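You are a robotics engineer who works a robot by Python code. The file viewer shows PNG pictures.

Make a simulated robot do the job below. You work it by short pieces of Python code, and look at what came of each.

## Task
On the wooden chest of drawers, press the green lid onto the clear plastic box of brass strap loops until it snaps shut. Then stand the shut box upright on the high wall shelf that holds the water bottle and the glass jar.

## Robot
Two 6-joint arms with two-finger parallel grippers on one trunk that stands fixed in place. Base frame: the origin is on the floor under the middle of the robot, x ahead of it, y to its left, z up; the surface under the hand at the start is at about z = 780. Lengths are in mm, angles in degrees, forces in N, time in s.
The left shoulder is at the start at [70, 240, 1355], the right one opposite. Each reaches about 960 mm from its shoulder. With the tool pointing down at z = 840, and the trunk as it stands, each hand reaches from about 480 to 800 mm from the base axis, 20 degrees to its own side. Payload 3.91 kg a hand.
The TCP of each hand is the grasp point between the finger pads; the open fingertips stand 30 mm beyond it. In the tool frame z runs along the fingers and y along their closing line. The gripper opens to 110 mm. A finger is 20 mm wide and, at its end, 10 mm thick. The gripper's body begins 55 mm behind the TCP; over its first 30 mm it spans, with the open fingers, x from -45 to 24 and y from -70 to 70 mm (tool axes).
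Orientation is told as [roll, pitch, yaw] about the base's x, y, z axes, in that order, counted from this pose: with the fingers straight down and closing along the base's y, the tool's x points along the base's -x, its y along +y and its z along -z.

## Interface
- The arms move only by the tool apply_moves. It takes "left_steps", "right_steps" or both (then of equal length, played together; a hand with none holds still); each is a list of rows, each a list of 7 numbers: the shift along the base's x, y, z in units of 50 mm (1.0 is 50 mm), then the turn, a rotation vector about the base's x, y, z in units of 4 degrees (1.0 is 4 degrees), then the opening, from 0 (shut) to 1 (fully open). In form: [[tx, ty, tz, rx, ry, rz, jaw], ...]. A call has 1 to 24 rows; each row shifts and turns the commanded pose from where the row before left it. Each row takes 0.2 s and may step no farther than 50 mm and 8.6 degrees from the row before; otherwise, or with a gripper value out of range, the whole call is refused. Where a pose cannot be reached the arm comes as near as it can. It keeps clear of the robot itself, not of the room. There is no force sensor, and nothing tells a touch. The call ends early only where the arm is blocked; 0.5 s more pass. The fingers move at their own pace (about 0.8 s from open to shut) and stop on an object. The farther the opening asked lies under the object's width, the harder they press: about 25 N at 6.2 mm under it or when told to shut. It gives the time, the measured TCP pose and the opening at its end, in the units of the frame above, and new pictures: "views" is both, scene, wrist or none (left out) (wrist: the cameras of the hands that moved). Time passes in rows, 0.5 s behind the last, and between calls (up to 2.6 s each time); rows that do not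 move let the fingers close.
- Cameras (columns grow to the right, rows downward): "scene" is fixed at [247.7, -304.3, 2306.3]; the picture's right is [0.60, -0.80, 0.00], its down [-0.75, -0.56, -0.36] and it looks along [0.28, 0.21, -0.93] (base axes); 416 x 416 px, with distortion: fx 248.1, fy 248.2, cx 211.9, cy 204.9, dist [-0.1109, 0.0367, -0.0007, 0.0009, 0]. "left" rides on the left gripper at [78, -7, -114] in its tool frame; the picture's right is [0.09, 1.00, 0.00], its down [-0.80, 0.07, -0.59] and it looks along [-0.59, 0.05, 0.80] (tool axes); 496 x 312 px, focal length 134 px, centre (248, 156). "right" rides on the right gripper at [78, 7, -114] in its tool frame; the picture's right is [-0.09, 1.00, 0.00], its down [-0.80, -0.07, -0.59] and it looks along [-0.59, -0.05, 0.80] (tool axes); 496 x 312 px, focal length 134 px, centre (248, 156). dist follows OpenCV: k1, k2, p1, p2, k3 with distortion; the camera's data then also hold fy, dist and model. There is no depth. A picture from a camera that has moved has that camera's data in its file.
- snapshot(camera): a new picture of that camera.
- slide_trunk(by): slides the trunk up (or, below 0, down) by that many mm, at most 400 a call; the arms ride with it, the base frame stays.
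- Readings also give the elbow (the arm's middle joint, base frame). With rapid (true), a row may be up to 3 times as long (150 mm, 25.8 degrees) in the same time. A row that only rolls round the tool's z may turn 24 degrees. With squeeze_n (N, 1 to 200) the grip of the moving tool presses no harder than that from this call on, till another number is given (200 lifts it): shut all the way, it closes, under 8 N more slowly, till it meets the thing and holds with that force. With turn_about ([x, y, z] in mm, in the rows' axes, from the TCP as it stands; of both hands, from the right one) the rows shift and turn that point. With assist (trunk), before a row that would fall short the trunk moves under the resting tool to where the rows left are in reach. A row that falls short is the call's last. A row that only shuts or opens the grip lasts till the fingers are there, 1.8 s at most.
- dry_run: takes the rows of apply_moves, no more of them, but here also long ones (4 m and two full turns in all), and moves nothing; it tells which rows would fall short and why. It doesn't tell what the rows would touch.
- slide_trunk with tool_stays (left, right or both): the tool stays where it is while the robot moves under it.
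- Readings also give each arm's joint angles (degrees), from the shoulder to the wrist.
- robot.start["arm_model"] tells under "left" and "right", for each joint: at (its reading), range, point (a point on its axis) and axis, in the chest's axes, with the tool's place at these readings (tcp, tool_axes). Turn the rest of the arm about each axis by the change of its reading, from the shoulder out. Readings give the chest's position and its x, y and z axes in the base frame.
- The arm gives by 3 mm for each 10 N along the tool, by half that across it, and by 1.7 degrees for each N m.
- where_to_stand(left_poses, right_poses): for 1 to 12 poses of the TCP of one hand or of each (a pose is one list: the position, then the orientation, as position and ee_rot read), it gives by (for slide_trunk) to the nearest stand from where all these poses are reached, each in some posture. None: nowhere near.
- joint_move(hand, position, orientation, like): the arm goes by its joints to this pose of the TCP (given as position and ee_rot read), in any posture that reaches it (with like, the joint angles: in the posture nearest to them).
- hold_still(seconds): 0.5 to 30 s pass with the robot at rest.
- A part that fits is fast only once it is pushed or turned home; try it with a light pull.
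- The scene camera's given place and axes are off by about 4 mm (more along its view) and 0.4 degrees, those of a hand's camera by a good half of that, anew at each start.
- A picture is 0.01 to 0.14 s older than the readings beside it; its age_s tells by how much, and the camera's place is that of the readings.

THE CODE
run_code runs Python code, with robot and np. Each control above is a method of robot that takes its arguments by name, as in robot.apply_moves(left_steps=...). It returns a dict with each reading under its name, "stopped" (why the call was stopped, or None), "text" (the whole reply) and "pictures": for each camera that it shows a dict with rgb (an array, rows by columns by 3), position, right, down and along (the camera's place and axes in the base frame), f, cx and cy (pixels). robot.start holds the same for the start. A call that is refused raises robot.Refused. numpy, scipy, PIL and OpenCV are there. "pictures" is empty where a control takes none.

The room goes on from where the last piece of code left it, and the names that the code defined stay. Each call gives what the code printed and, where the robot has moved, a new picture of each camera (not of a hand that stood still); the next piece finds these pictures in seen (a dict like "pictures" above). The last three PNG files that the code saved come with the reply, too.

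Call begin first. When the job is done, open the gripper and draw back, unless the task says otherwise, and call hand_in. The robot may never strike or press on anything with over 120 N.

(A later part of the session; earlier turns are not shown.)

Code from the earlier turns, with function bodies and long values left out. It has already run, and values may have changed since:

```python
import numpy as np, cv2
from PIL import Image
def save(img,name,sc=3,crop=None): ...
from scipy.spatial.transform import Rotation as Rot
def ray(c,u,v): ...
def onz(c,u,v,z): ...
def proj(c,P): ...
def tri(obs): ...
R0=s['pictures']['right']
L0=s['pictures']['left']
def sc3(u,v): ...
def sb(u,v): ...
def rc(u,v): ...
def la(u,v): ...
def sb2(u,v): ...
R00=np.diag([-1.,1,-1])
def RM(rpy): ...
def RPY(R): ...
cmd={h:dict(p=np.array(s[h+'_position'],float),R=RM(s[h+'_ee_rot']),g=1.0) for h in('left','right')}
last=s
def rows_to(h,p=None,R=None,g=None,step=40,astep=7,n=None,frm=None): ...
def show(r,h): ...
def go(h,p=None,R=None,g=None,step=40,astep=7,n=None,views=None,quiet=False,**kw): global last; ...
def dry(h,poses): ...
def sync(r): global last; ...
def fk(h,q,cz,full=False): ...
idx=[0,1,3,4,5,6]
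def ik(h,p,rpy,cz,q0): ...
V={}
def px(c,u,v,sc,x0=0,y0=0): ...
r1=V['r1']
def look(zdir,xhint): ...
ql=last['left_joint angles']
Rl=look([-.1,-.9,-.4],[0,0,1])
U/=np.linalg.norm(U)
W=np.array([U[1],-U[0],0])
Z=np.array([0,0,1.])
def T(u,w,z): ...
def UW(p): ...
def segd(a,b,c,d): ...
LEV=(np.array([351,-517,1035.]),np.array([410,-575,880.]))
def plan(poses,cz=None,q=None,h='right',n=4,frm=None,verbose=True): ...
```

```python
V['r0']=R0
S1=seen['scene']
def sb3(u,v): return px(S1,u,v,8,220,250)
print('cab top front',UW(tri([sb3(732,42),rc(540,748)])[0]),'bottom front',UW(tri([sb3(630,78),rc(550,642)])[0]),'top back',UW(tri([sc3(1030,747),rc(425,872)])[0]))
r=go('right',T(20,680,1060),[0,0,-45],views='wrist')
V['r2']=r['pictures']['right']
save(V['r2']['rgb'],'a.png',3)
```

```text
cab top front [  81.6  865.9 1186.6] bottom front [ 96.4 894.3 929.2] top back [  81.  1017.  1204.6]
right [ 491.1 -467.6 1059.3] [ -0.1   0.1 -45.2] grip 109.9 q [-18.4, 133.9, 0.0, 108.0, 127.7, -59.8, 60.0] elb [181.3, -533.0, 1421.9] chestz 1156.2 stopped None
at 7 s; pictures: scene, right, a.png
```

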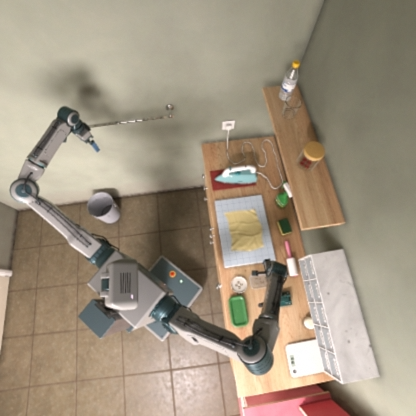

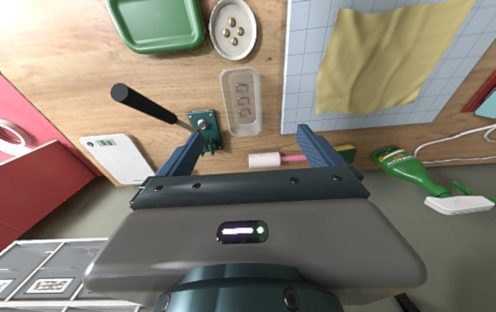

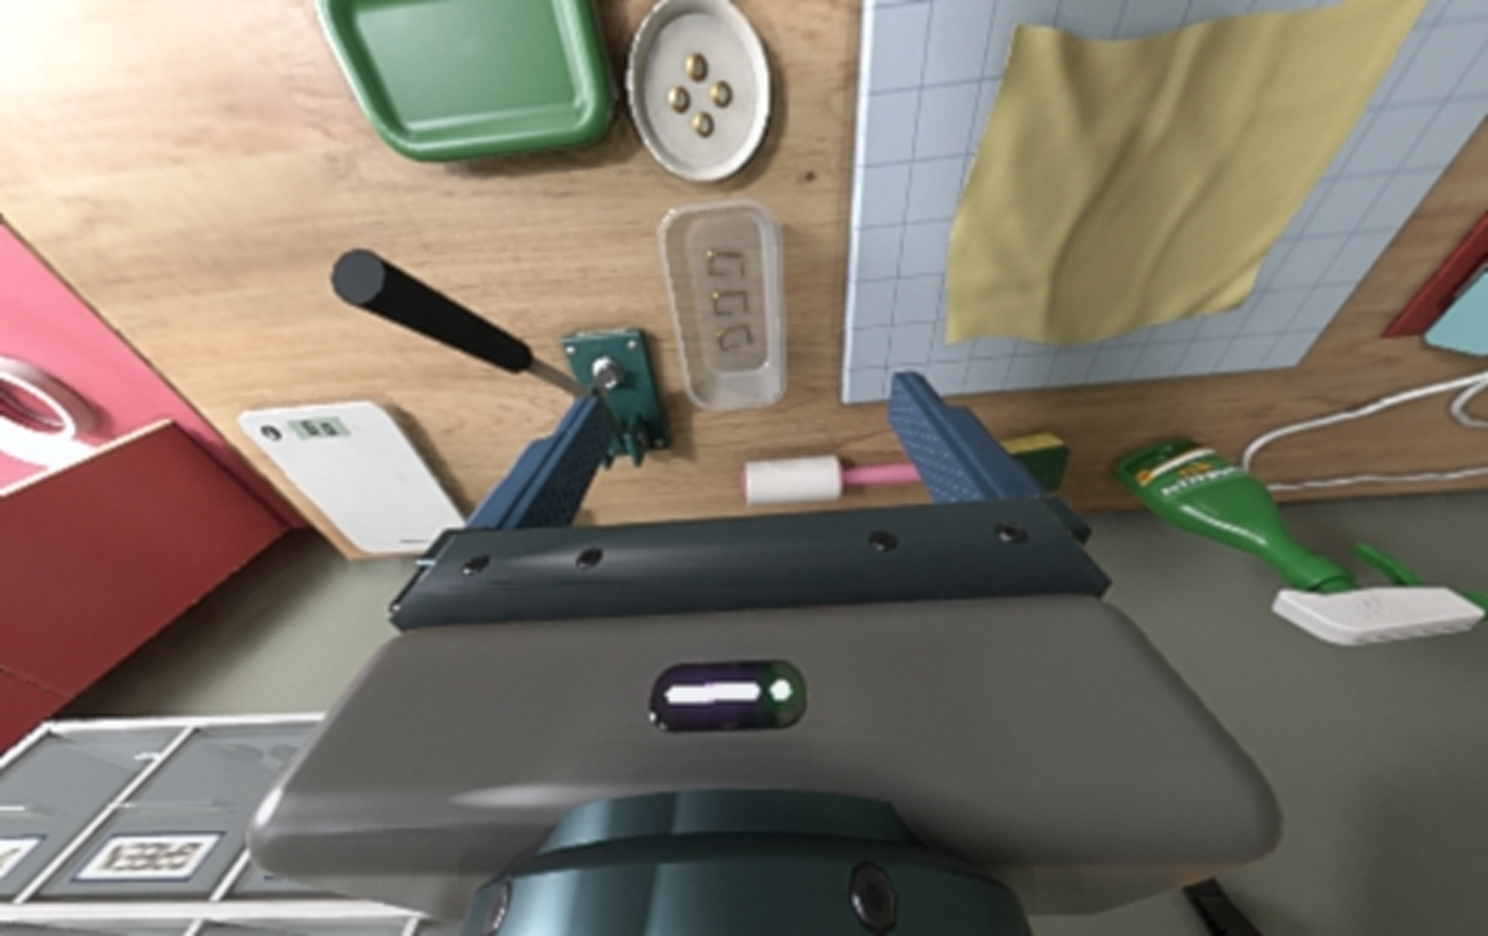

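```python
r2=V['r2']
print('lever',UW(tri([px(r1,558,282,3),px(r2,358,277,3)])[0]),tri([px(r1,558,282,3),px(r2,358,277,3)])[1])
a,e=tri([px(r1,588,345,3),px(r2,522,360,3)]);print('grip end',UW(a),e)
a,e=tri([px(r1,816,292,3),px(r2,809,177,3)]);print('knot',UW(a),e)
a,e=tri([px(r1,779,443,3),px(r2,842,402,3)]);print('mat',UW(a),e)
a,e=tri([px(r1,713,361,3),px(r2,720,332,3)]);print('loop',UW(a),e)
Rs=look([-.68,-.1,-.72],[0,1,0])
print(RPY(Rs))
plan([(T(30,700,960),[0,0,-45]),(T(70,690,960),[0,0,-90]),(T(60,640,950),Rs)])
```

```text
lever [-125.8  621.2 1002.9] [0.3, 0.3]
grip end [-120.6  684.8  931.9] [2.4, 2.4]
knot [ 77.3 608.8 764.3] [0.4, 0.4]
mat [110.1 800.  793.8] [0.9, 0.9]
loop [ -9.9 725.2 775.4] [1.0, 1.0]
[-43.5  -4.2 -86. ]
[  22.5  685.  1035. ] [  0.   0. -45.] q [-22.3 134.2 107.2 127.2 -56.5  59.8] e 0.0 elb [-235.6  518.4 1413.7] lev fore 242 hand 150
[  25.  690. 1010.] [  0.   0. -45.] q [-25.9 134.3 106.7 126.4 -53.3  59.9] e 0.0 elb [-223.7  529.3 1405.7] lev fore 226 hand 149
[ 27.5 695.  985. ] [  0.   0. -45.] q [-29.7 134.7 105.9 126.1 -50.   59.8] e 0.0 elb [-210.1  540.  1397.5] lev fore 211 hand 149
[ 30. 700. 960.] [  0.   0. -45.] q [-33.7 135.3 104.9 126.2 -46.6  59.4] e 0.0 elb [-195.   550.3 1388.6] lev fore 197 hand 149
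[ 40.  697.5 960. ] [  0.    0.  -56.3] q [-34.7 137.5 104.8 128.5 -45.3  70.3] e 0.0 elb [-179.8  549.4 1394.4] lev fore 203 hand 158
[ 50. 695. 960.] [  0.    0.  -67.5] q [-35.6 139.7 104.6 130.7 -44.1  81.1] e 0.0 elb [-164.7  548.1 1399.6] lev fore 210 hand 167
[ 60.  692.5 960. ] [  0.    0.  -78.8] q [-36.5 141.8 104.4 133.  -43.   91.8] e 0.0 elb [-149.9  546.4 1404.2] lev fore 217 hand 176
[ 70. 690. 960.] [  0.   0. -90.] q [-37.3 143.8 104.1 135.3 -41.9 102.5] e 0.0 elb [-135.2  544.3 1408.2] lev fore 224 hand 186
[ 67.5 677.5 957.5] [-10.8  -1.3 -89.3] q [-40.3 147.  101.  141.6 -51.2  97.9] e 7.8 elb [-107.   545.9 1406.5] lev fore 235 hand 175
[ 65. 665. 955.] [-21.7  -2.5 -88.4] q [-42.3 147.   98.9 143.7 -60.2  95.4] e 29.1 elb [-100.9  551.9 1398.1] lev fore 233 hand 154
[ 62.5 652.5 952.5] [-32.6  -3.4 -87.3] q [-44.7 147.   97.1 145.1 -68.8  93.8] e 49.9 elb [ -93.9  558.8 1387.6] lev fore 227 hand 133
[ 60. 640. 950.] [-43.5  -4.2 -86. ] q [-47.5 147.   95.5 145.9 -77.2  93. ] e 69.6 elb [ -86.3  566.4 1375.1] lev fore 219 hand 114
at 7 s; pictures: none, as the robot has not moved
```

```python
r=go('right',T(15,715,930),[0,0,-45],views='wrist');V['r3']=r['pictures']['right']
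save(V['r3']['rgb'],'a.png',3)
r=go('right',T(80,720,915),[0,0,-100],views='wrist');V['r4']=r['pictures']['right']
save(V['r4']['rgb'],'b.png',3)
```

```text
right [ 512.5 -496.4  931.2] [ -0.1   0.1 -45.2] grip 109.9 q [-36.4, 132.3, 0.0, 103.3, 123.3, -45.4, 58.8] elb [250.2, -541.4, 1367.4] chestz 1155.9 stopped None
right [ 562.1 -454.9  916.6] [   0.    0. -100.] grip 109.9 q [-45.2, 145.4, 0.0, 97.9, 140.0, -38.4, 107.2] elb [322.9, -469.9, 1377.3] chestz 1155.5 stopped None
at 11 s; pictures: scene, right, a.png, b.png
```

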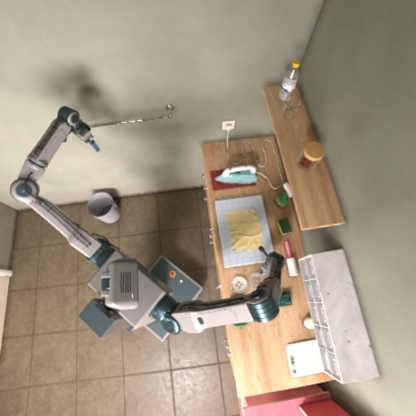

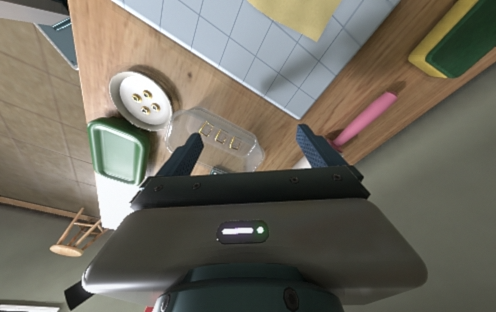

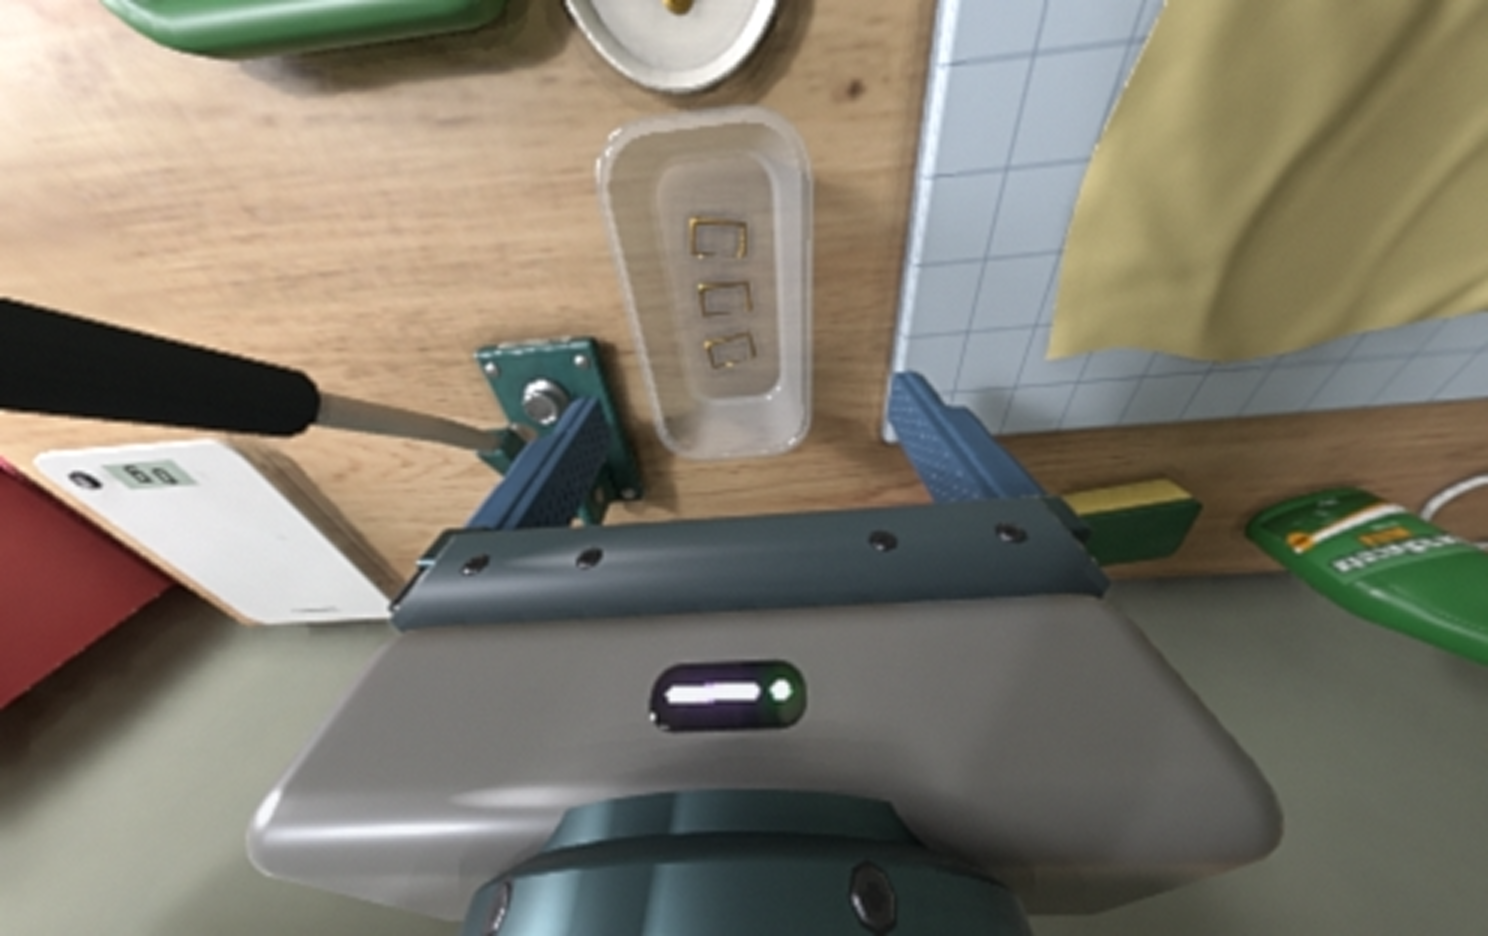

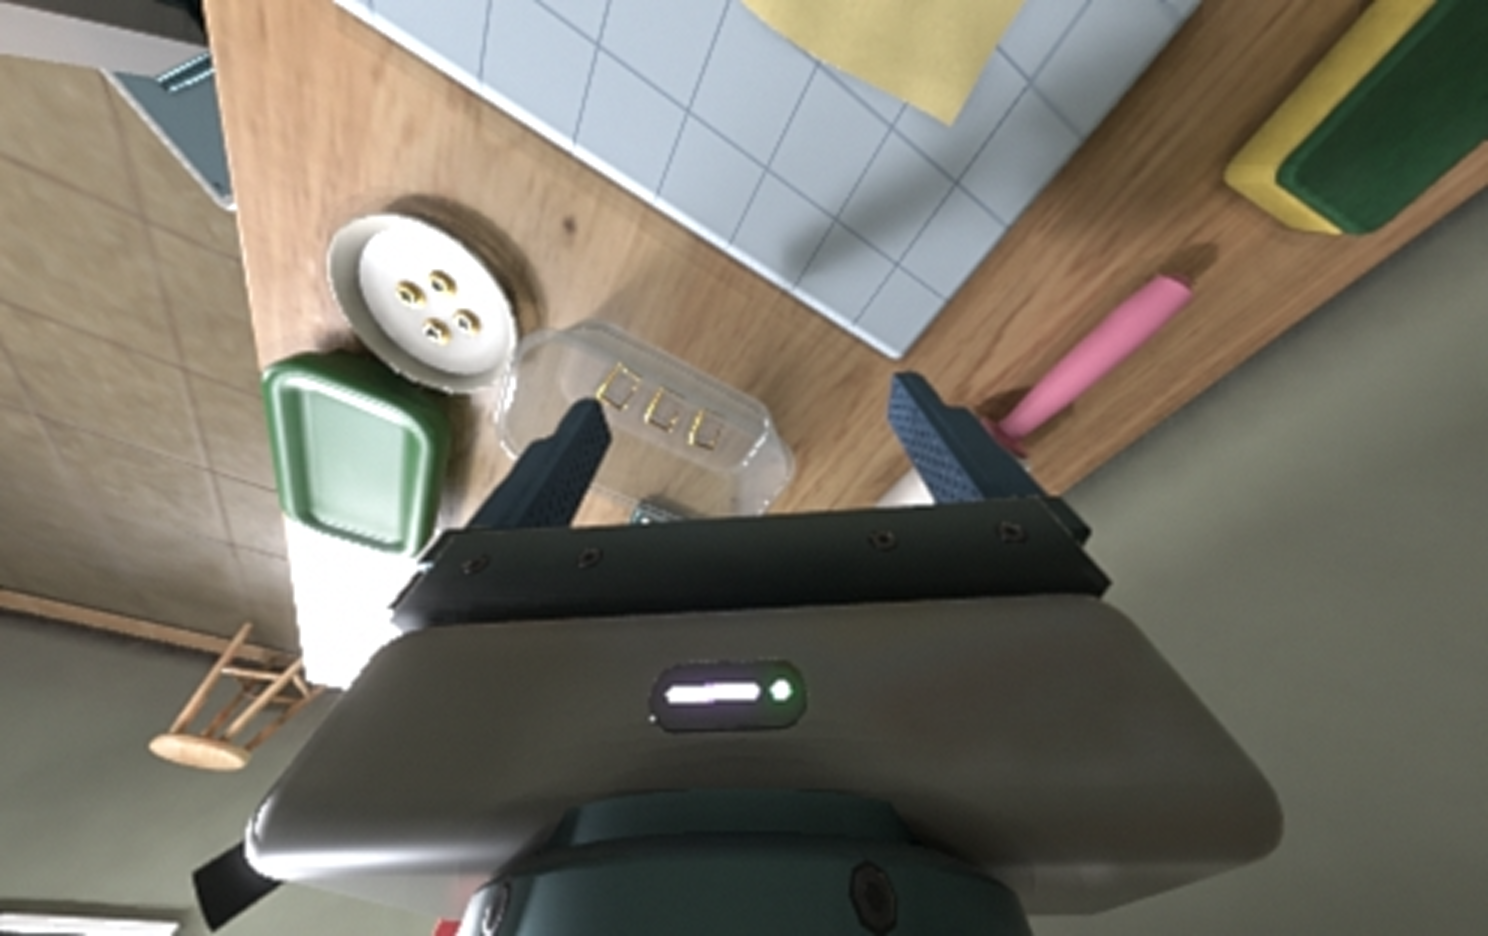

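```python
r3=V['r3'];r4=V['r4']
def gam(im,g=0.6): return (255*(im/255.)**g).astype(np.uint8)
save(gam(r4['rgb']),'a.png',10,(70,90,190,200))
save(gam(r2['rgb']),'b.png',10,(95,0,225,70))
save(r3['rgb'],'c.png',8,(170,20,310,170))
```

```text
at 11 s; pictures: a.png, b.png, c.png
```

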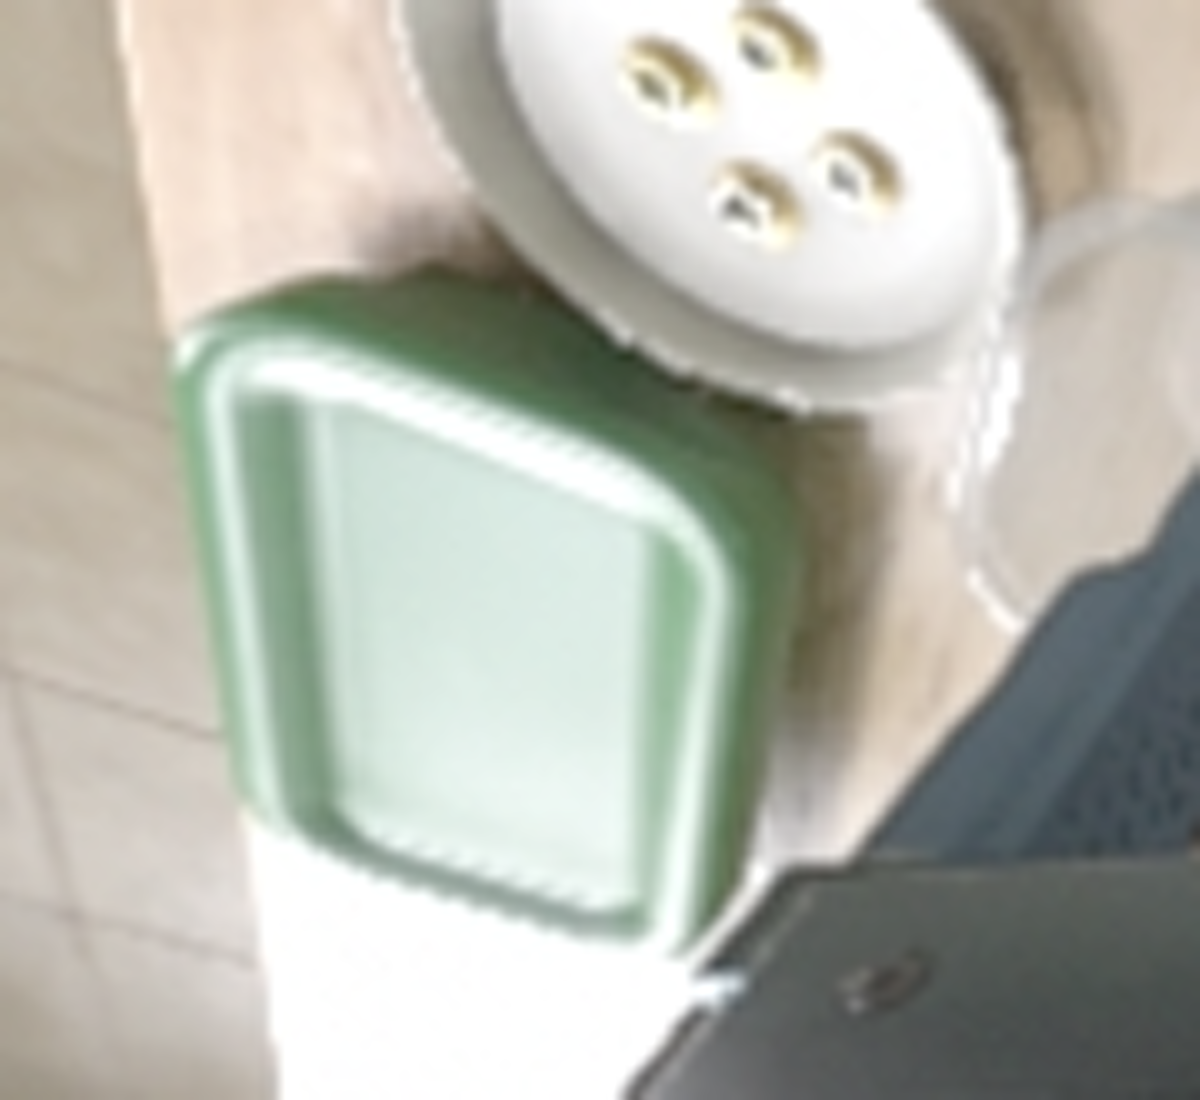

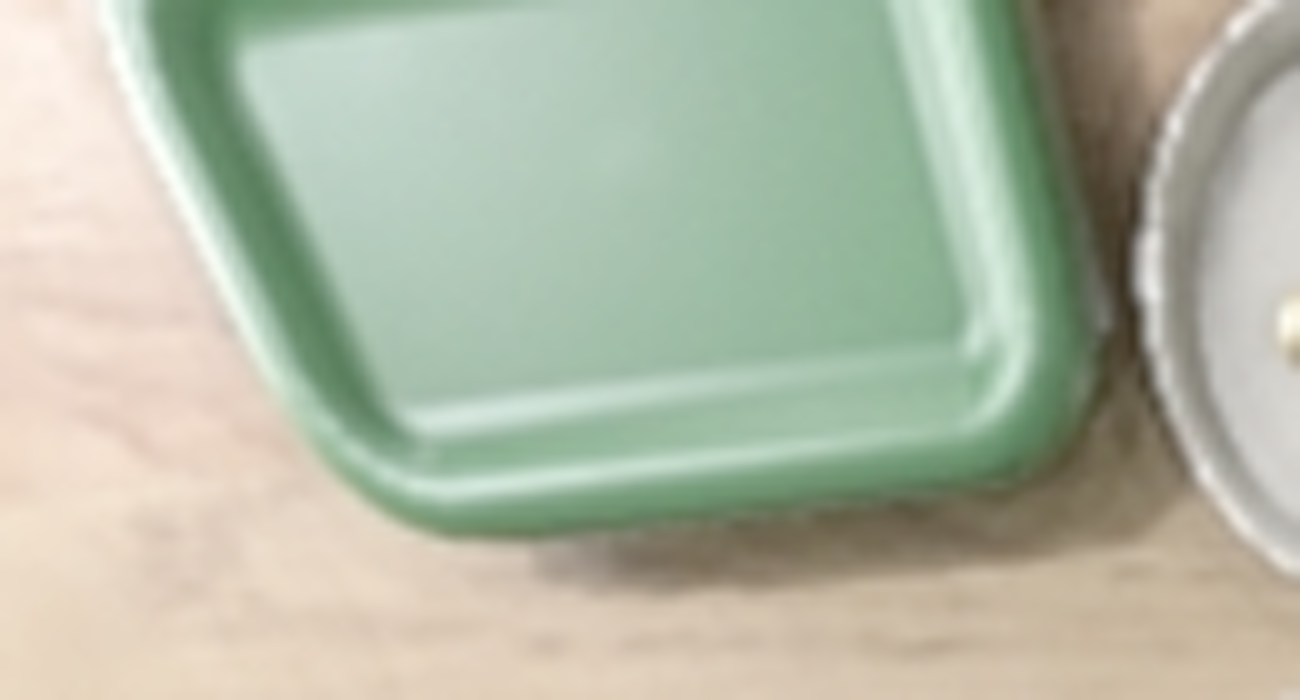

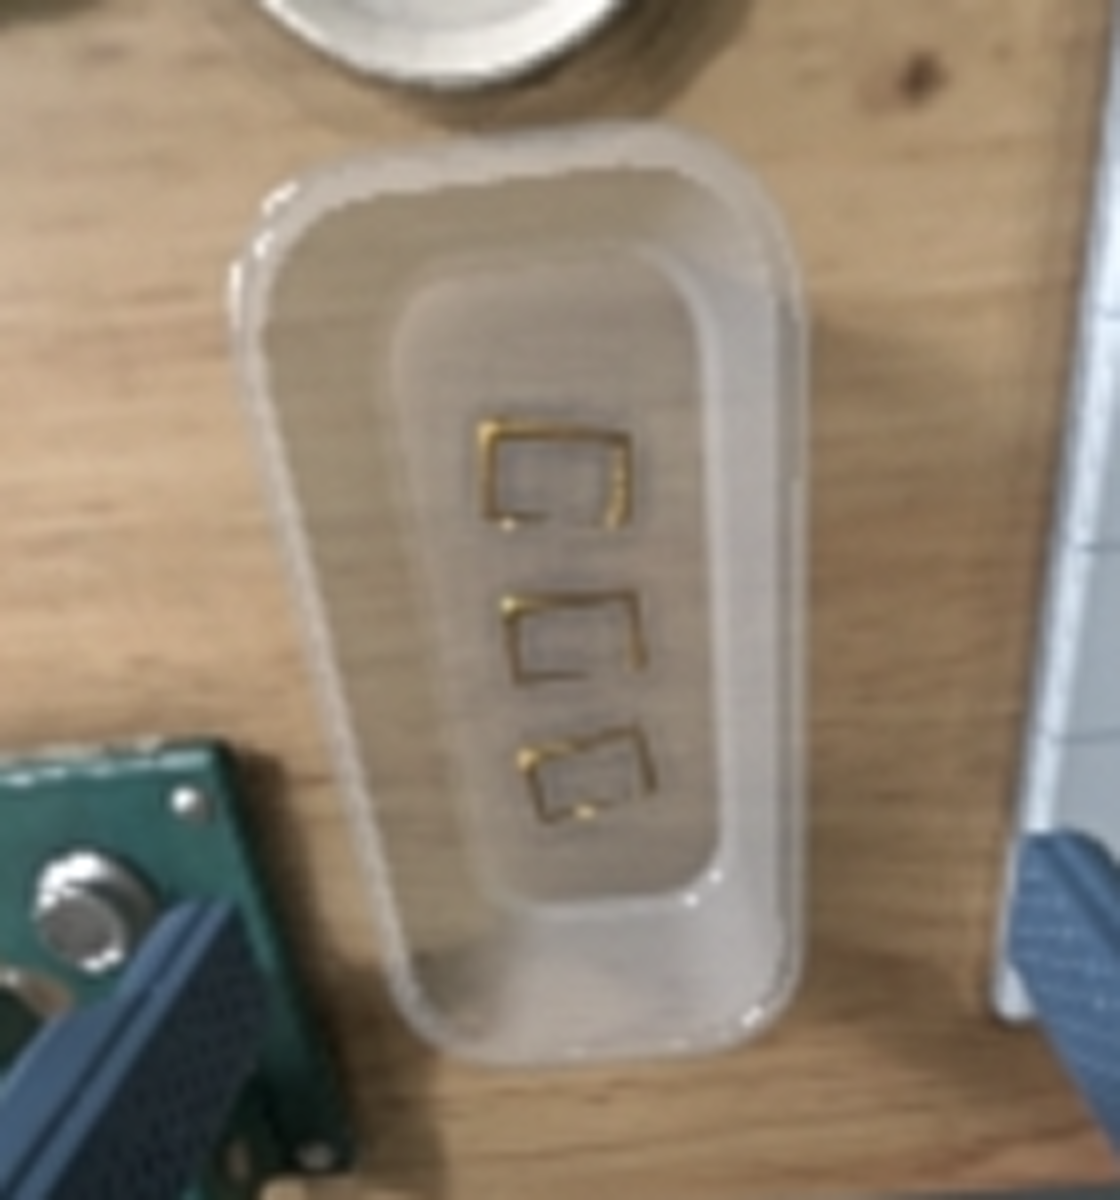

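```python
def ortho(c,z,u0=-260,u1=260,w0=440,w1=880,res=1.0):
    us=np.arange(u0,u1,res);ws=np.arange(w0,w1,res)
    uu,ww=np.meshgrid(us,ws)
    P=uu[...,None]*U+ww[...,None]*W+z*Z
    q=proj(c,P.reshape(-1,3)).reshape(*uu.shape,2).astype(np.float32)
    zz=((P-np.array(c['position']))@np.array(c['along']))
    q[zz<5]=-10
    return cv2.remap(c['rgb'],q[...,0],q[...,1],cv2.INTER_CUBIC),q
ims=[ortho(c,780,res=.75)[0] for c in (r1,r2,r3,r4)]
Image.fromarray(np.vstack([np.hstack(ims[:2]),np.hstack(ims[2:])])).save('a.png')
```

```text
at 11 s; pictures: a.png
```

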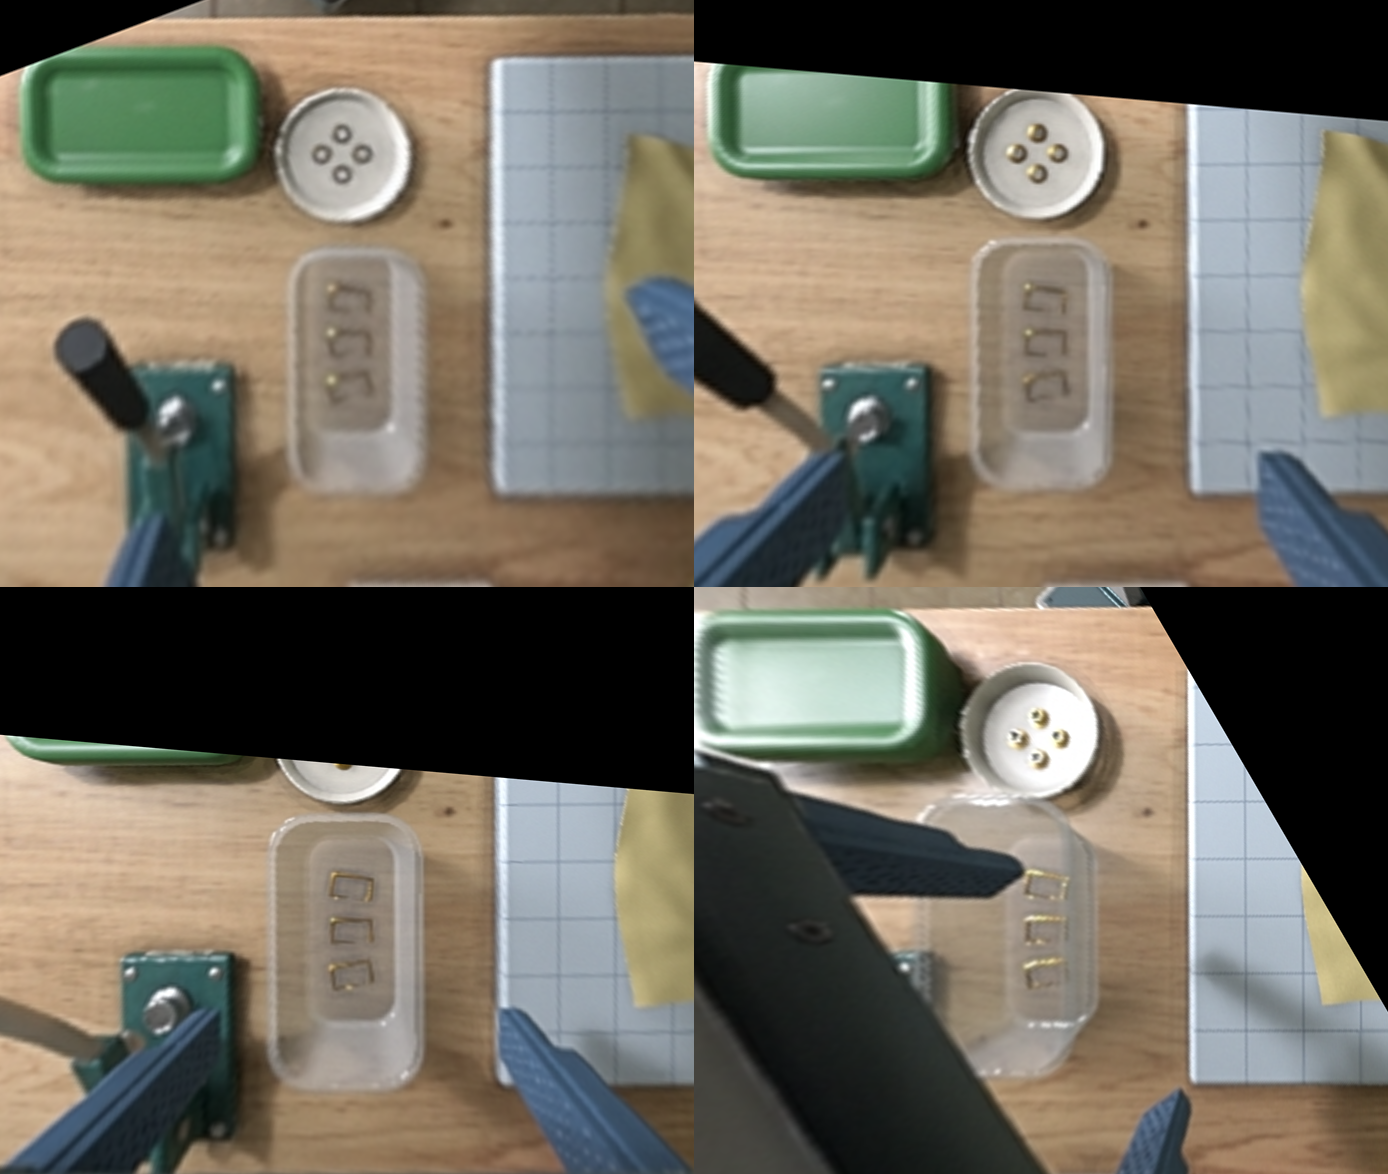

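```python
def tiltR(yaw,tilt):
    # tilt about the closing axis; positive tilt leans the wrist toward the heading 'yaw'
    return Rot.from_euler('z',yaw,degrees=True).as_matrix()@Rot.from_euler('y',tilt,degrees=True).as_matrix()@R00
q0=[-55,110,0,120,80,-40,0]
for tilt in (0,10,20,30):
  for cz in (1340,1310,1280,1250,1220):
    out=[]
    for p in (T(-135,524,825),T(-135,524,900)):
        qq,e=ik('right',p,tiltR(45,tilt),cz,q0);out.append(f"{qq[idx]} e{e:.1f} elb{UW(fk('right',qq,cz,True)[2][3])}")
    print(tilt,cz,*out)
```

```text
0 1340 [-66.  101.6 118.8  47.1 -30.8  15.5] e38.5 elb[-342.   564.3 1355.9] [-51.   90.  124.4  55.2 -50.7   2.4] e7.0 elb[-398.   520.6 1325.1]
0 1310 [-66.  105.2 120.5  46.6 -32.   20. ] e13.8 elb[-321.2  576.3 1336.3] [-46.9  90.  126.7  57.6 -56.3   2.4] e24.1 elb[-397.2  521.4 1296.1]
0 1280 [-58.3  98.  123.1  52.3 -41.3  10.2] e0.0 elb[-362.3  550.3 1293.6] [-42.3  90.  129.   60.5 -62.1   2.4] e39.3 elb[-396.4  522.2 1267.2]
0 1250 [-49.1  90.  125.5  56.4 -53.5   2.4] e15.8 elb[-397.6  521.  1235.6] [-37.1  90.  131.2  63.9 -68.1   2.5] e52.7 elb[-395.6  523.  1238.6]
0 1220 [-44.7  90.  127.8  59.  -59.2   2.4] e32.0 elb[-396.8  521.8 1206.6] [-31.4  90.  133.3  67.7 -74.1   2.7] e63.9 elb[-394.8  523.8 1210.3]
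10 1340 [-66.  107.2 119.9  52.9 -37.5  16.4] e54.9 elb[-309.6  582.2 1371.9] [-63.4 113.2 124.5  55.5 -42.4  21.6] e0.0 elb[-274.6  595.9 1395.3]
10 1310 [-66.  111.1 121.5  53.6 -38.4  20. ] e30.4 elb[-285.8  592.7 1352.8] [-48.6  95.8 127.8  59.8 -60.6   6.2] e0.0 elb[-373.9  541.4 1323.2]
10 1280 [-66.  115.  123.2  53.9 -39.4  23.9] e5.9 elb[-261.9  601.3 1333. ] [-40.5  90.  129.9  61.9 -71.5   2.4] e13.2 elb[-396.1  522.5 1267.7]
10 1250 [-57.6 106.9 126.2  58.1 -49.   15.1] e0.0 elb[-315.2  577.4 1297.8] [-35.6  90.  131.8  65.2 -76.9   2.5] e25.7 elb[-395.4  523.2 1239. ]
10 1220 [-42.8  90.  128.9  60.5 -68.8   2.4] e6.3 elb[-396.5  522.1 1207.1] [-30.3  90.  133.7  68.8 -82.3   2.7] e36.4 elb[-394.6  523.9 1210.6]
20 1340 [-66.  112.8 120.5  59.5 -43.3  16.5] e73.7 elb[-275.7  596.6 1387.2] [-66.  122.8 124.   63.2 -44.8  23.9] e12.4 elb[-211.3  613.5 1413. ]
20 1310 [-66.  116.9 121.9  61.2 -43.9  19.4] e49.3 elb[-249.7  604.9 1368.1] [-62.1 121.2 126.4  65.1 -49.1  22. ] e0.0 elb[-225.5  607.9 1392.7]
20 1280 [-66.  120.9 123.3  62.6 -44.5  22.3] e24.7 elb[-224.   611.1 1348.2] [-53.  112.7 129.4  67.5 -59.3  15. ] e0.0 elb[-286.2  586.4 1360.1]
20 1250 [-66.  124.6 124.8  63.6 -45.1  25.5] e0.0 elb[-198.9  615.3 1327.5] [-40.1  98.6 132.   68.2 -76.2   6.6] e0.0 elb[-364.8  546.9 1284.8]
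20 1220 [-57.8 117.3 127.9  66.4 -53.8  18.6] e0.0 elb[-254.6  598.4 1304.1] [-29.9  90.  133.8  69.4 -89.8   2.7] e8.5 elb[-394.6  523.9 1210.7]
30 1340 [-66.  118.1 120.7  66.3 -48.4  16.1] e94.5 elb[-242.   607.  1401.2] [-66.  128.1 123.5  72.  -49.3  21.4] e32.9 elb[-175.4  617.7 1425.8]
30 1310 [-66.  122.3 121.8  68.8 -48.8  18.3] e70.0 elb[-214.7  612.9 1381.7] [-66.  131.8 124.7  73.8 -49.7  23.6] e8.0 elb[-150.5  618.6 1404. ]
30 1280 [-66.  126.2 122.9  71.  -49.1  20.4] e45.3 elb[-188.2  616.6 1361.3] [-61.5 129.6 127.2  75.3 -54.2  21.6] e0.0 elb[-170.9  612.8 1388.3]
30 1250 [-66.  130.  124.1  72.9 -49.5  22.5] e20.5 elb[-162.8  618.4 1340. ] [-54.2 124.2 130.   76.9 -61.5  17.6] e0.0 elb[-216.   600.8 1369.5]
30 1220 [-64.8 132.1 125.7  74.5 -51.   23.6] e0.0 elb[-150.   617.3 1319.8] [-46.2 118.1 132.4  78.5 -70.   13.6] e0.0 elb[-264.   585.  1340.3]
at 11 s; pictures: none, as the robot has not moved
```

```python
def band(u,w,R,cz=1300):
    ok=[]
    q=[-30,130,0,120,100,-50,20]
    for rel in range(100,480,10):
        qq,e=ik('right',T(u,w,cz-rel),R,cz,q)
        if e<.3 and qq[1]>97 and qq[1]<145 and qq[0]>-64.5: ok.append(rel);q=qq
    return (ok[0],ok[-1],len(ok)) if ok else None
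for u,w in [(-135,524),(-135,505),(-110,515),(-90,520),(-70,520),(-50,530),(-30,550),(-10,580),(0,620),(5,697)]:
    print(u,w,band(u,w,tiltR(45,15)),band(u,w,tiltR(45,0)),band(u,w,tiltR(0,15)),band(u,w,tiltR(-45,15)))
```

```text
-135 524 (390, 430, 5) None (410, 440, 4) None
-135 505 None None None None
-110 515 (340, 410, 8) None (370, 430, 7) (420, 450, 4)
-90 520 (280, 410, 14) None (320, 420, 11) (390, 440, 6)
-70 520 (100, 400, 31) (360, 420, 7) (100, 130, 4) (350, 430, 9)
-50 530 (100, 400, 31) (310, 420, 12) (100, 410, 32) (300, 420, 13)
-30 550 (100, 390, 30) (100, 420, 33) (100, 410, 32) (100, 420, 33)
-10 580 (100, 350, 26) (100, 420, 33) (100, 400, 31) (100, 410, 32)
0 620 (100, 340, 25) (100, 410, 32) (100, 390, 30) (100, 400, 31)
5 697 (100, 350, 26) (100, 400, 31) (100, 370, 28) (100, 380, 29)
at 11 s; pictures: none, as the robot has not moved
```

```python
LEV=(T(-126,621,1005),T(-121,760,860))
r=go('right',T(20,680,1000),[0,0,-45],quiet=True)
r=robot.slide_trunk(by=172); show(r,'right'); last=r
cmd['right']['p']=cmd['right']['p']+[0,0,172]; cmd['left']['p']=cmd['left']['p']+[0,0,172]
print(cmd['right']['p'])
YL=np.degrees(np.arctan2(U[1],U[0]));print(YL)
RL=tiltR(YL,15)
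route=[(T(-5,620,1080),tiltR(0,10)),(T(-45,545,1000),RL),(T(-70,520,945),RL),(T(-110,518,930),RL),(T(-135,524,920),RL)]
plan(route,n=3);dry('right',route)
```

```text
right [ 492.9 -468.7 1171.8] [  0.   0. -45.] grip 109.9 q [-24.3, 132.3, 0.0, 109.4, 123.1, -53.5, 62.9] elb [202.0, -543.3, 1568.3] chestz 1324.4 stopped None
[ 492.3 -469.5 1172. ]
44.67584063261546
[  11.7  660.  1141.3] [ -0.9   3.3 -30.1] q [-27.8 131.3 111.2 122.  -52.7  49.3] e 0.0 elb [-233.2  540.1 1555.5] lev fore 359 hand 198
[   3.3  640.  1110.7] [ -0.9   6.7 -15.1] q [-31.4 131.1 113.2 120.3 -51.5  36.6] e 0.0 elb [-224.3  550.5 1544.8] lev fore 329 hand 168
[  -5.  620. 1080.] [ 0. 10.  0.] q [-35.9 132.  115.2 118.3 -49.5  24.6] e 0.0 elb [-207.5  561.1 1535.8] lev fore 300 hand 142
[ -18.3  595.  1053.3] [-0.4 11.6 14.8] q [-39.1 132.2 119.6 109.5 -47.4  19.1] e 0.0 elb [-198.3  569.  1526.3] lev fore 274 hand 121
[ -31.7  570.  1026.7] [-0.5 13.4 29.7] q [-43.3 133.  124.   99.  -45.1  15.7] e 0.0 elb [-183.2  578.2 1515.2] lev fore 251 hand 109
[ -45.  545. 1000.] [-0.  15.  44.7] q [-48.6 134.6 128.2  86.3 -43.1  14.9] e 0.0 elb [-161.3  588.7 1500.8] lev fore 234 hand 111
[-53.3 536.7 981.7] [-0.  15.  44.7] q [-51.8 134.  128.6  81.3 -41.9  19. ] e 0.0 elb [-158.2  595.9 1485.7] lev fore 218 hand 114
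[-61.7 528.3 963.3] [-0.  15.  44.7] q [-55.3 133.7 128.8  76.2 -40.7  23.4] e 0.0 elb [-153.3  602.6 1470.3] lev fore 204 hand 118
[-70. 520. 945.] [-0.  15.  44.7] q [-59.  133.8 128.7  71.  -39.4  28.1] e 0.0 elb [-146.6  608.7 1454.5] lev fore 191 hand 123
[-83.3 519.3 940. ] [-0.  15.  44.7] q [-58.9 129.7 128.9  68.7 -41.9  26.9] e 0.0 elb [-174.1  609.3 1443.3] lev fore 181 hand 117
[-96.7 518.7 935. ] [-0.  15.  44.7] q [-58.7 125.2 129.   66.6 -44.6  25.2] e 0.0 elb [-203.2  607.6 1431.3] lev fore 172 hand 112
[-110.  518.  930.] [-0.  15.  44.7] q [-58.2 120.5 129.   64.8 -47.5  23. ] e 0.0 elb [-234.   603.  1418.1] lev fore 163 hand 109
[-118.3  520.   926.7] [-0.  15.  44.7] q [-57.6 117.2 128.7  64.1 -49.4  20.7] e 0.0 elb [-255.   598.2 1409.1] lev fore 156 hand 105
[-126.7  522.   923.3] [-0.  15.  44.7] q [-56.7 113.8 128.2  63.4 -51.6  18.3] e 0.0 elb [-276.7  591.7 1399.1] lev fore 150 hand 101
[-135.  524.  920.] [-0.  15.  44.7] q [-55.6 110.  127.7  62.7 -54.   15.5] e 0.0 elb [-299.6  583.3 1387.7] lev fore 144 hand 98
every row is in reach
at 16 s; pictures: scene, right, left
```

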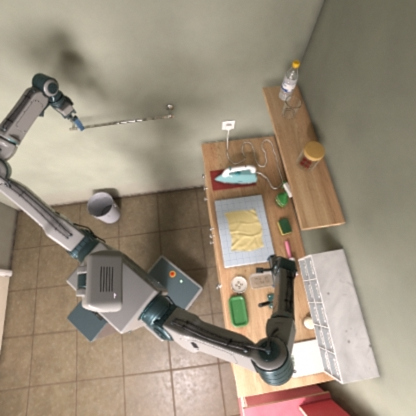

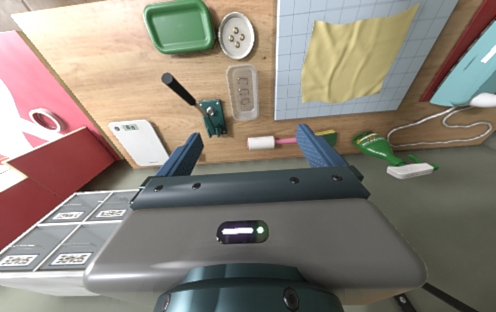

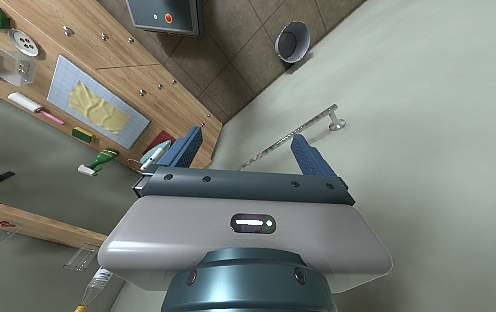

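```python
V['r5']=seen['right']; V['l5']=seen['left']
for i,(p,R) in enumerate(route[:3]):
    r=go('right',p,R,views='wrist',step=30,astep=6);V['r%d'%(6+i)]=r['pictures']['right']; print(p)
save(V['r7']['rgb'],'a.png',3);save(V['r8']['rgb'],'b.png',3)
```

```text
right [ 432.9 -444.2 1079.6] [0.  9.8 0. ] grip 109.9 q [-35.3, 131.4, 0.0, 115.7, 117.3, -49.6, 25.5] elb [242.4, -549.1, 1536.5] chestz 1324.4 stopped None
[ 432.4 -444.4 1080. ]
right [ 349.8 -419.4 1000.8] [-0.2 14.9 44.6] grip 109.9 q [-47.7, 133.6, 0.0, 128.8, 85.6, -44.0, 15.2] elb [293.8, -535.9, 1502.3] chestz 1324.5 stopped None
[ 351.2 -419.2 1000. ]
right [ 317.1 -415.4  946. ] [ 0.  14.9 44.5] grip 109.9 q [-58.6, 134.0, 0.0, 129.3, 70.8, -39.4, 28.9] elb [322.3, -535.0, 1454.1] chestz 1324.4 stopped None
[ 315.8 -419.   945. ]
at 21 s; pictures: scene, right, a.png, b.png
```

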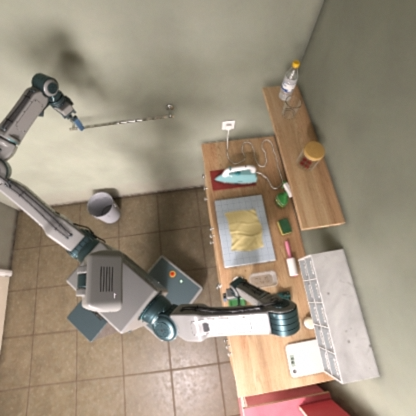

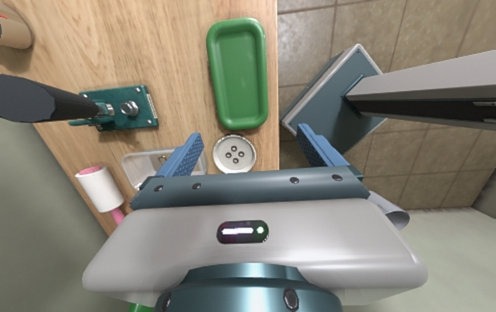

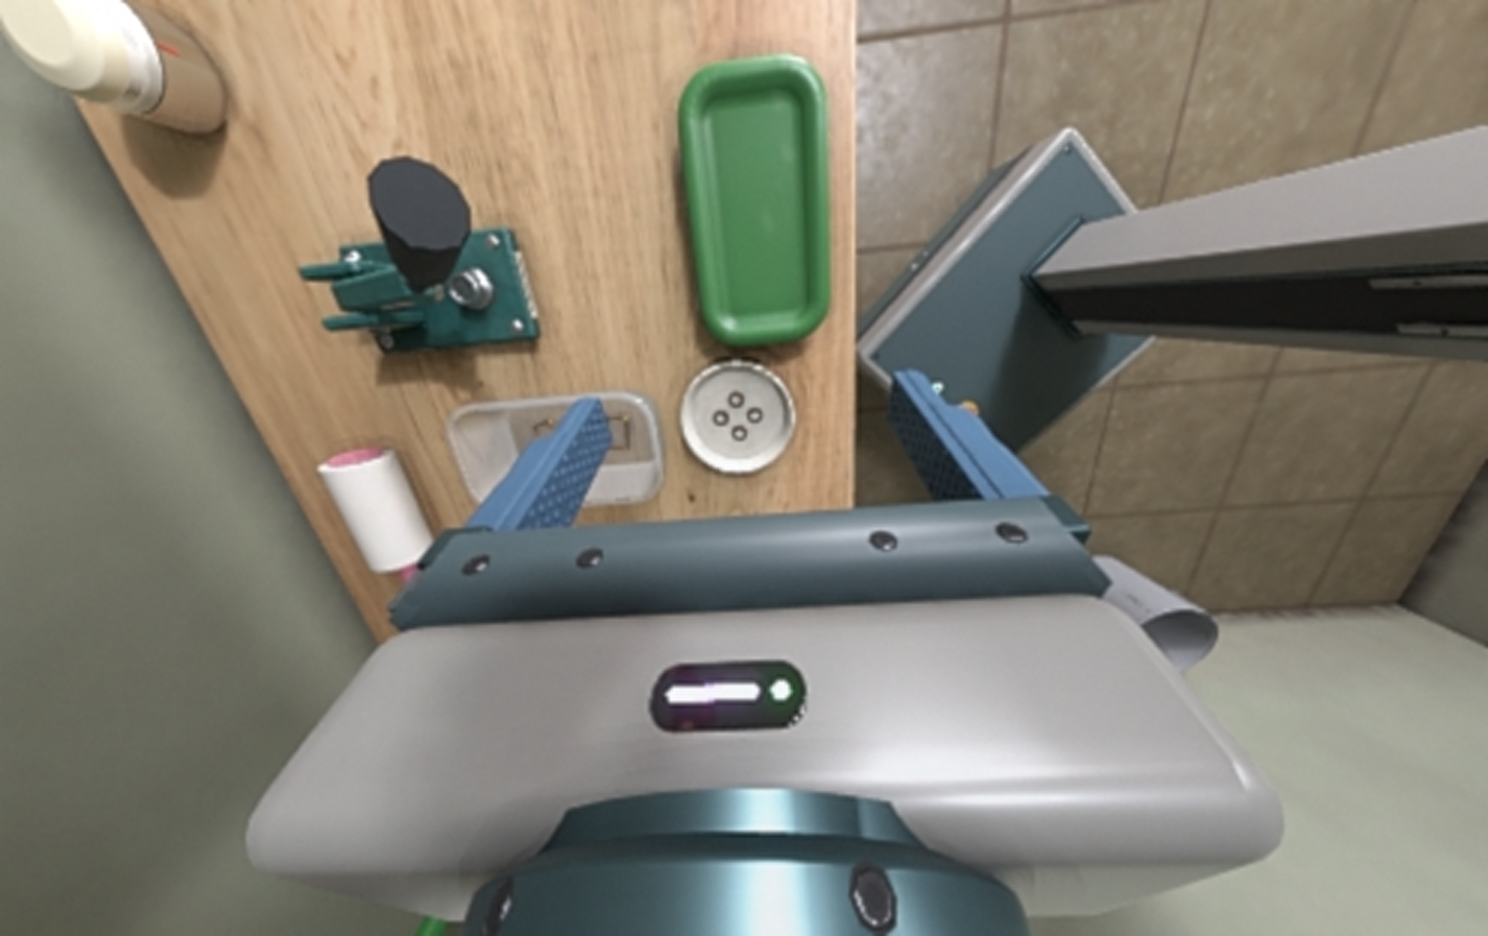

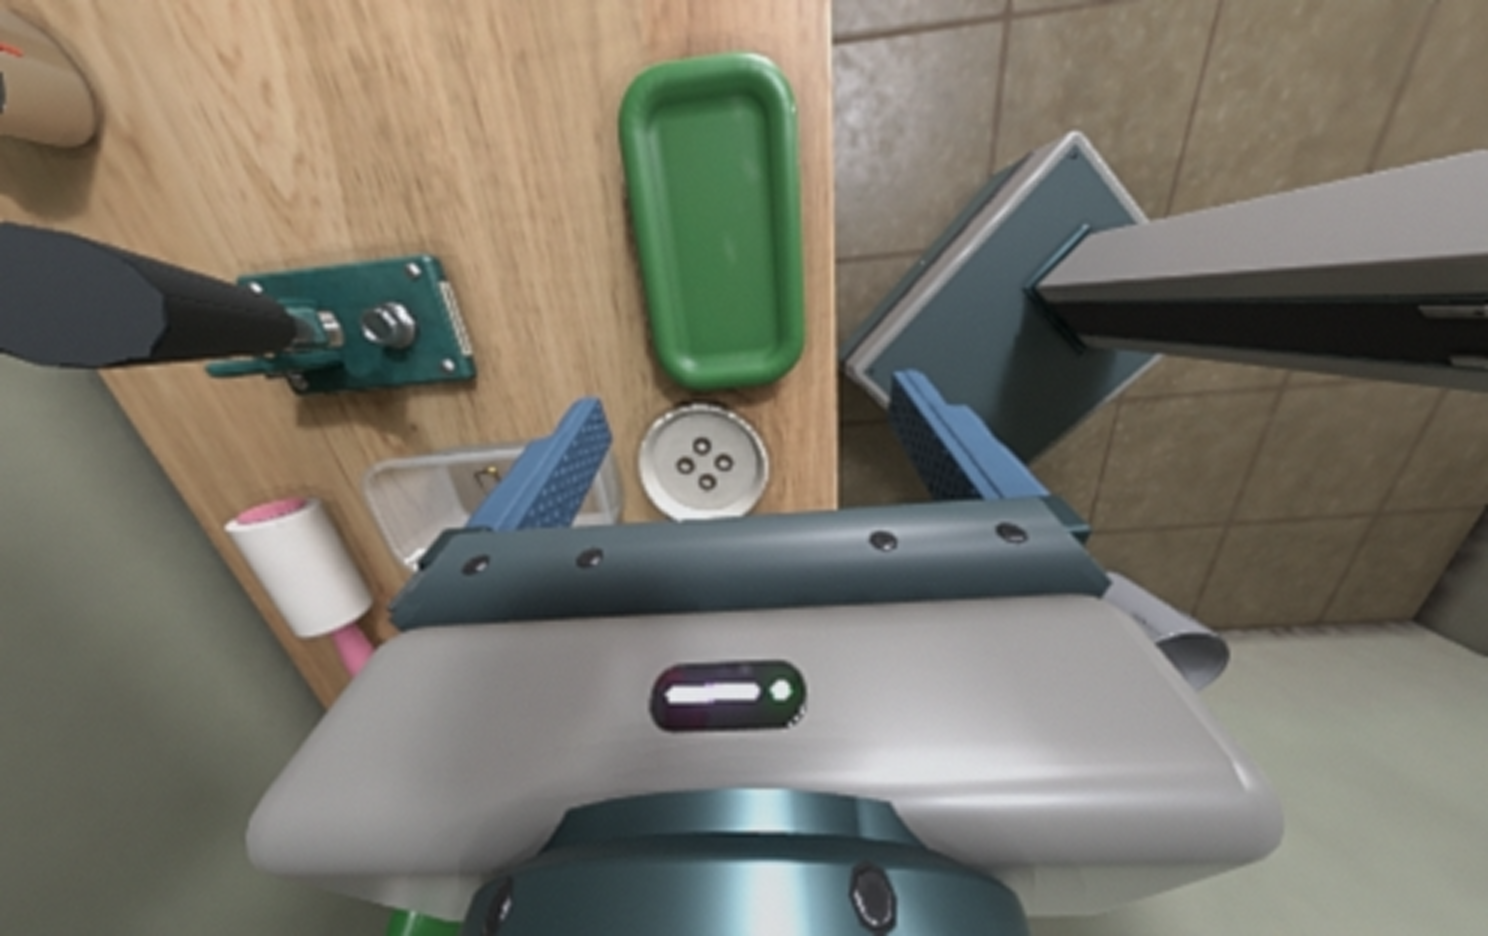

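```python
CM={'r1':([420,-440,1150],RM([0,0,-20])),'r2':(T(20,680,1060),RM([0,0,-45])),'r3':(T(15,715,930),RM([0,0,-45])),'r4':(T(80,720,915),RM([0,0,-100])),
    'r5':(T(20,680,1172),RM([0,0,-45])),'r6':route[0],'r7':route[1],'r8':route[2]}
def patch(c,P,h=16,res=.25):
    return ortho(c,P[2],P[0]-h,P[0]+h,P[1]-h,P[1]+h,res)[0]
F={'eye':(-3,555,785),'knot':(74,608,780),'scr1':(-98,728,794),'scr2':(-162,728,794),'mat1':(112,800,793),'mat2':(112,486,793),'grid1':(151,762,793),'grid2':(151,642,793),'loop':(3,697,784),'knot2':(-38,718,780)}
rows=[]
for k in CM:
    rows.append(np.hstack([patch(V[k],P,24,.35) for P in F.values()]))
Image.fromarray(np.vstack(rows)).save('a.png')
```

```text
at 21 s; pictures: a.png
```

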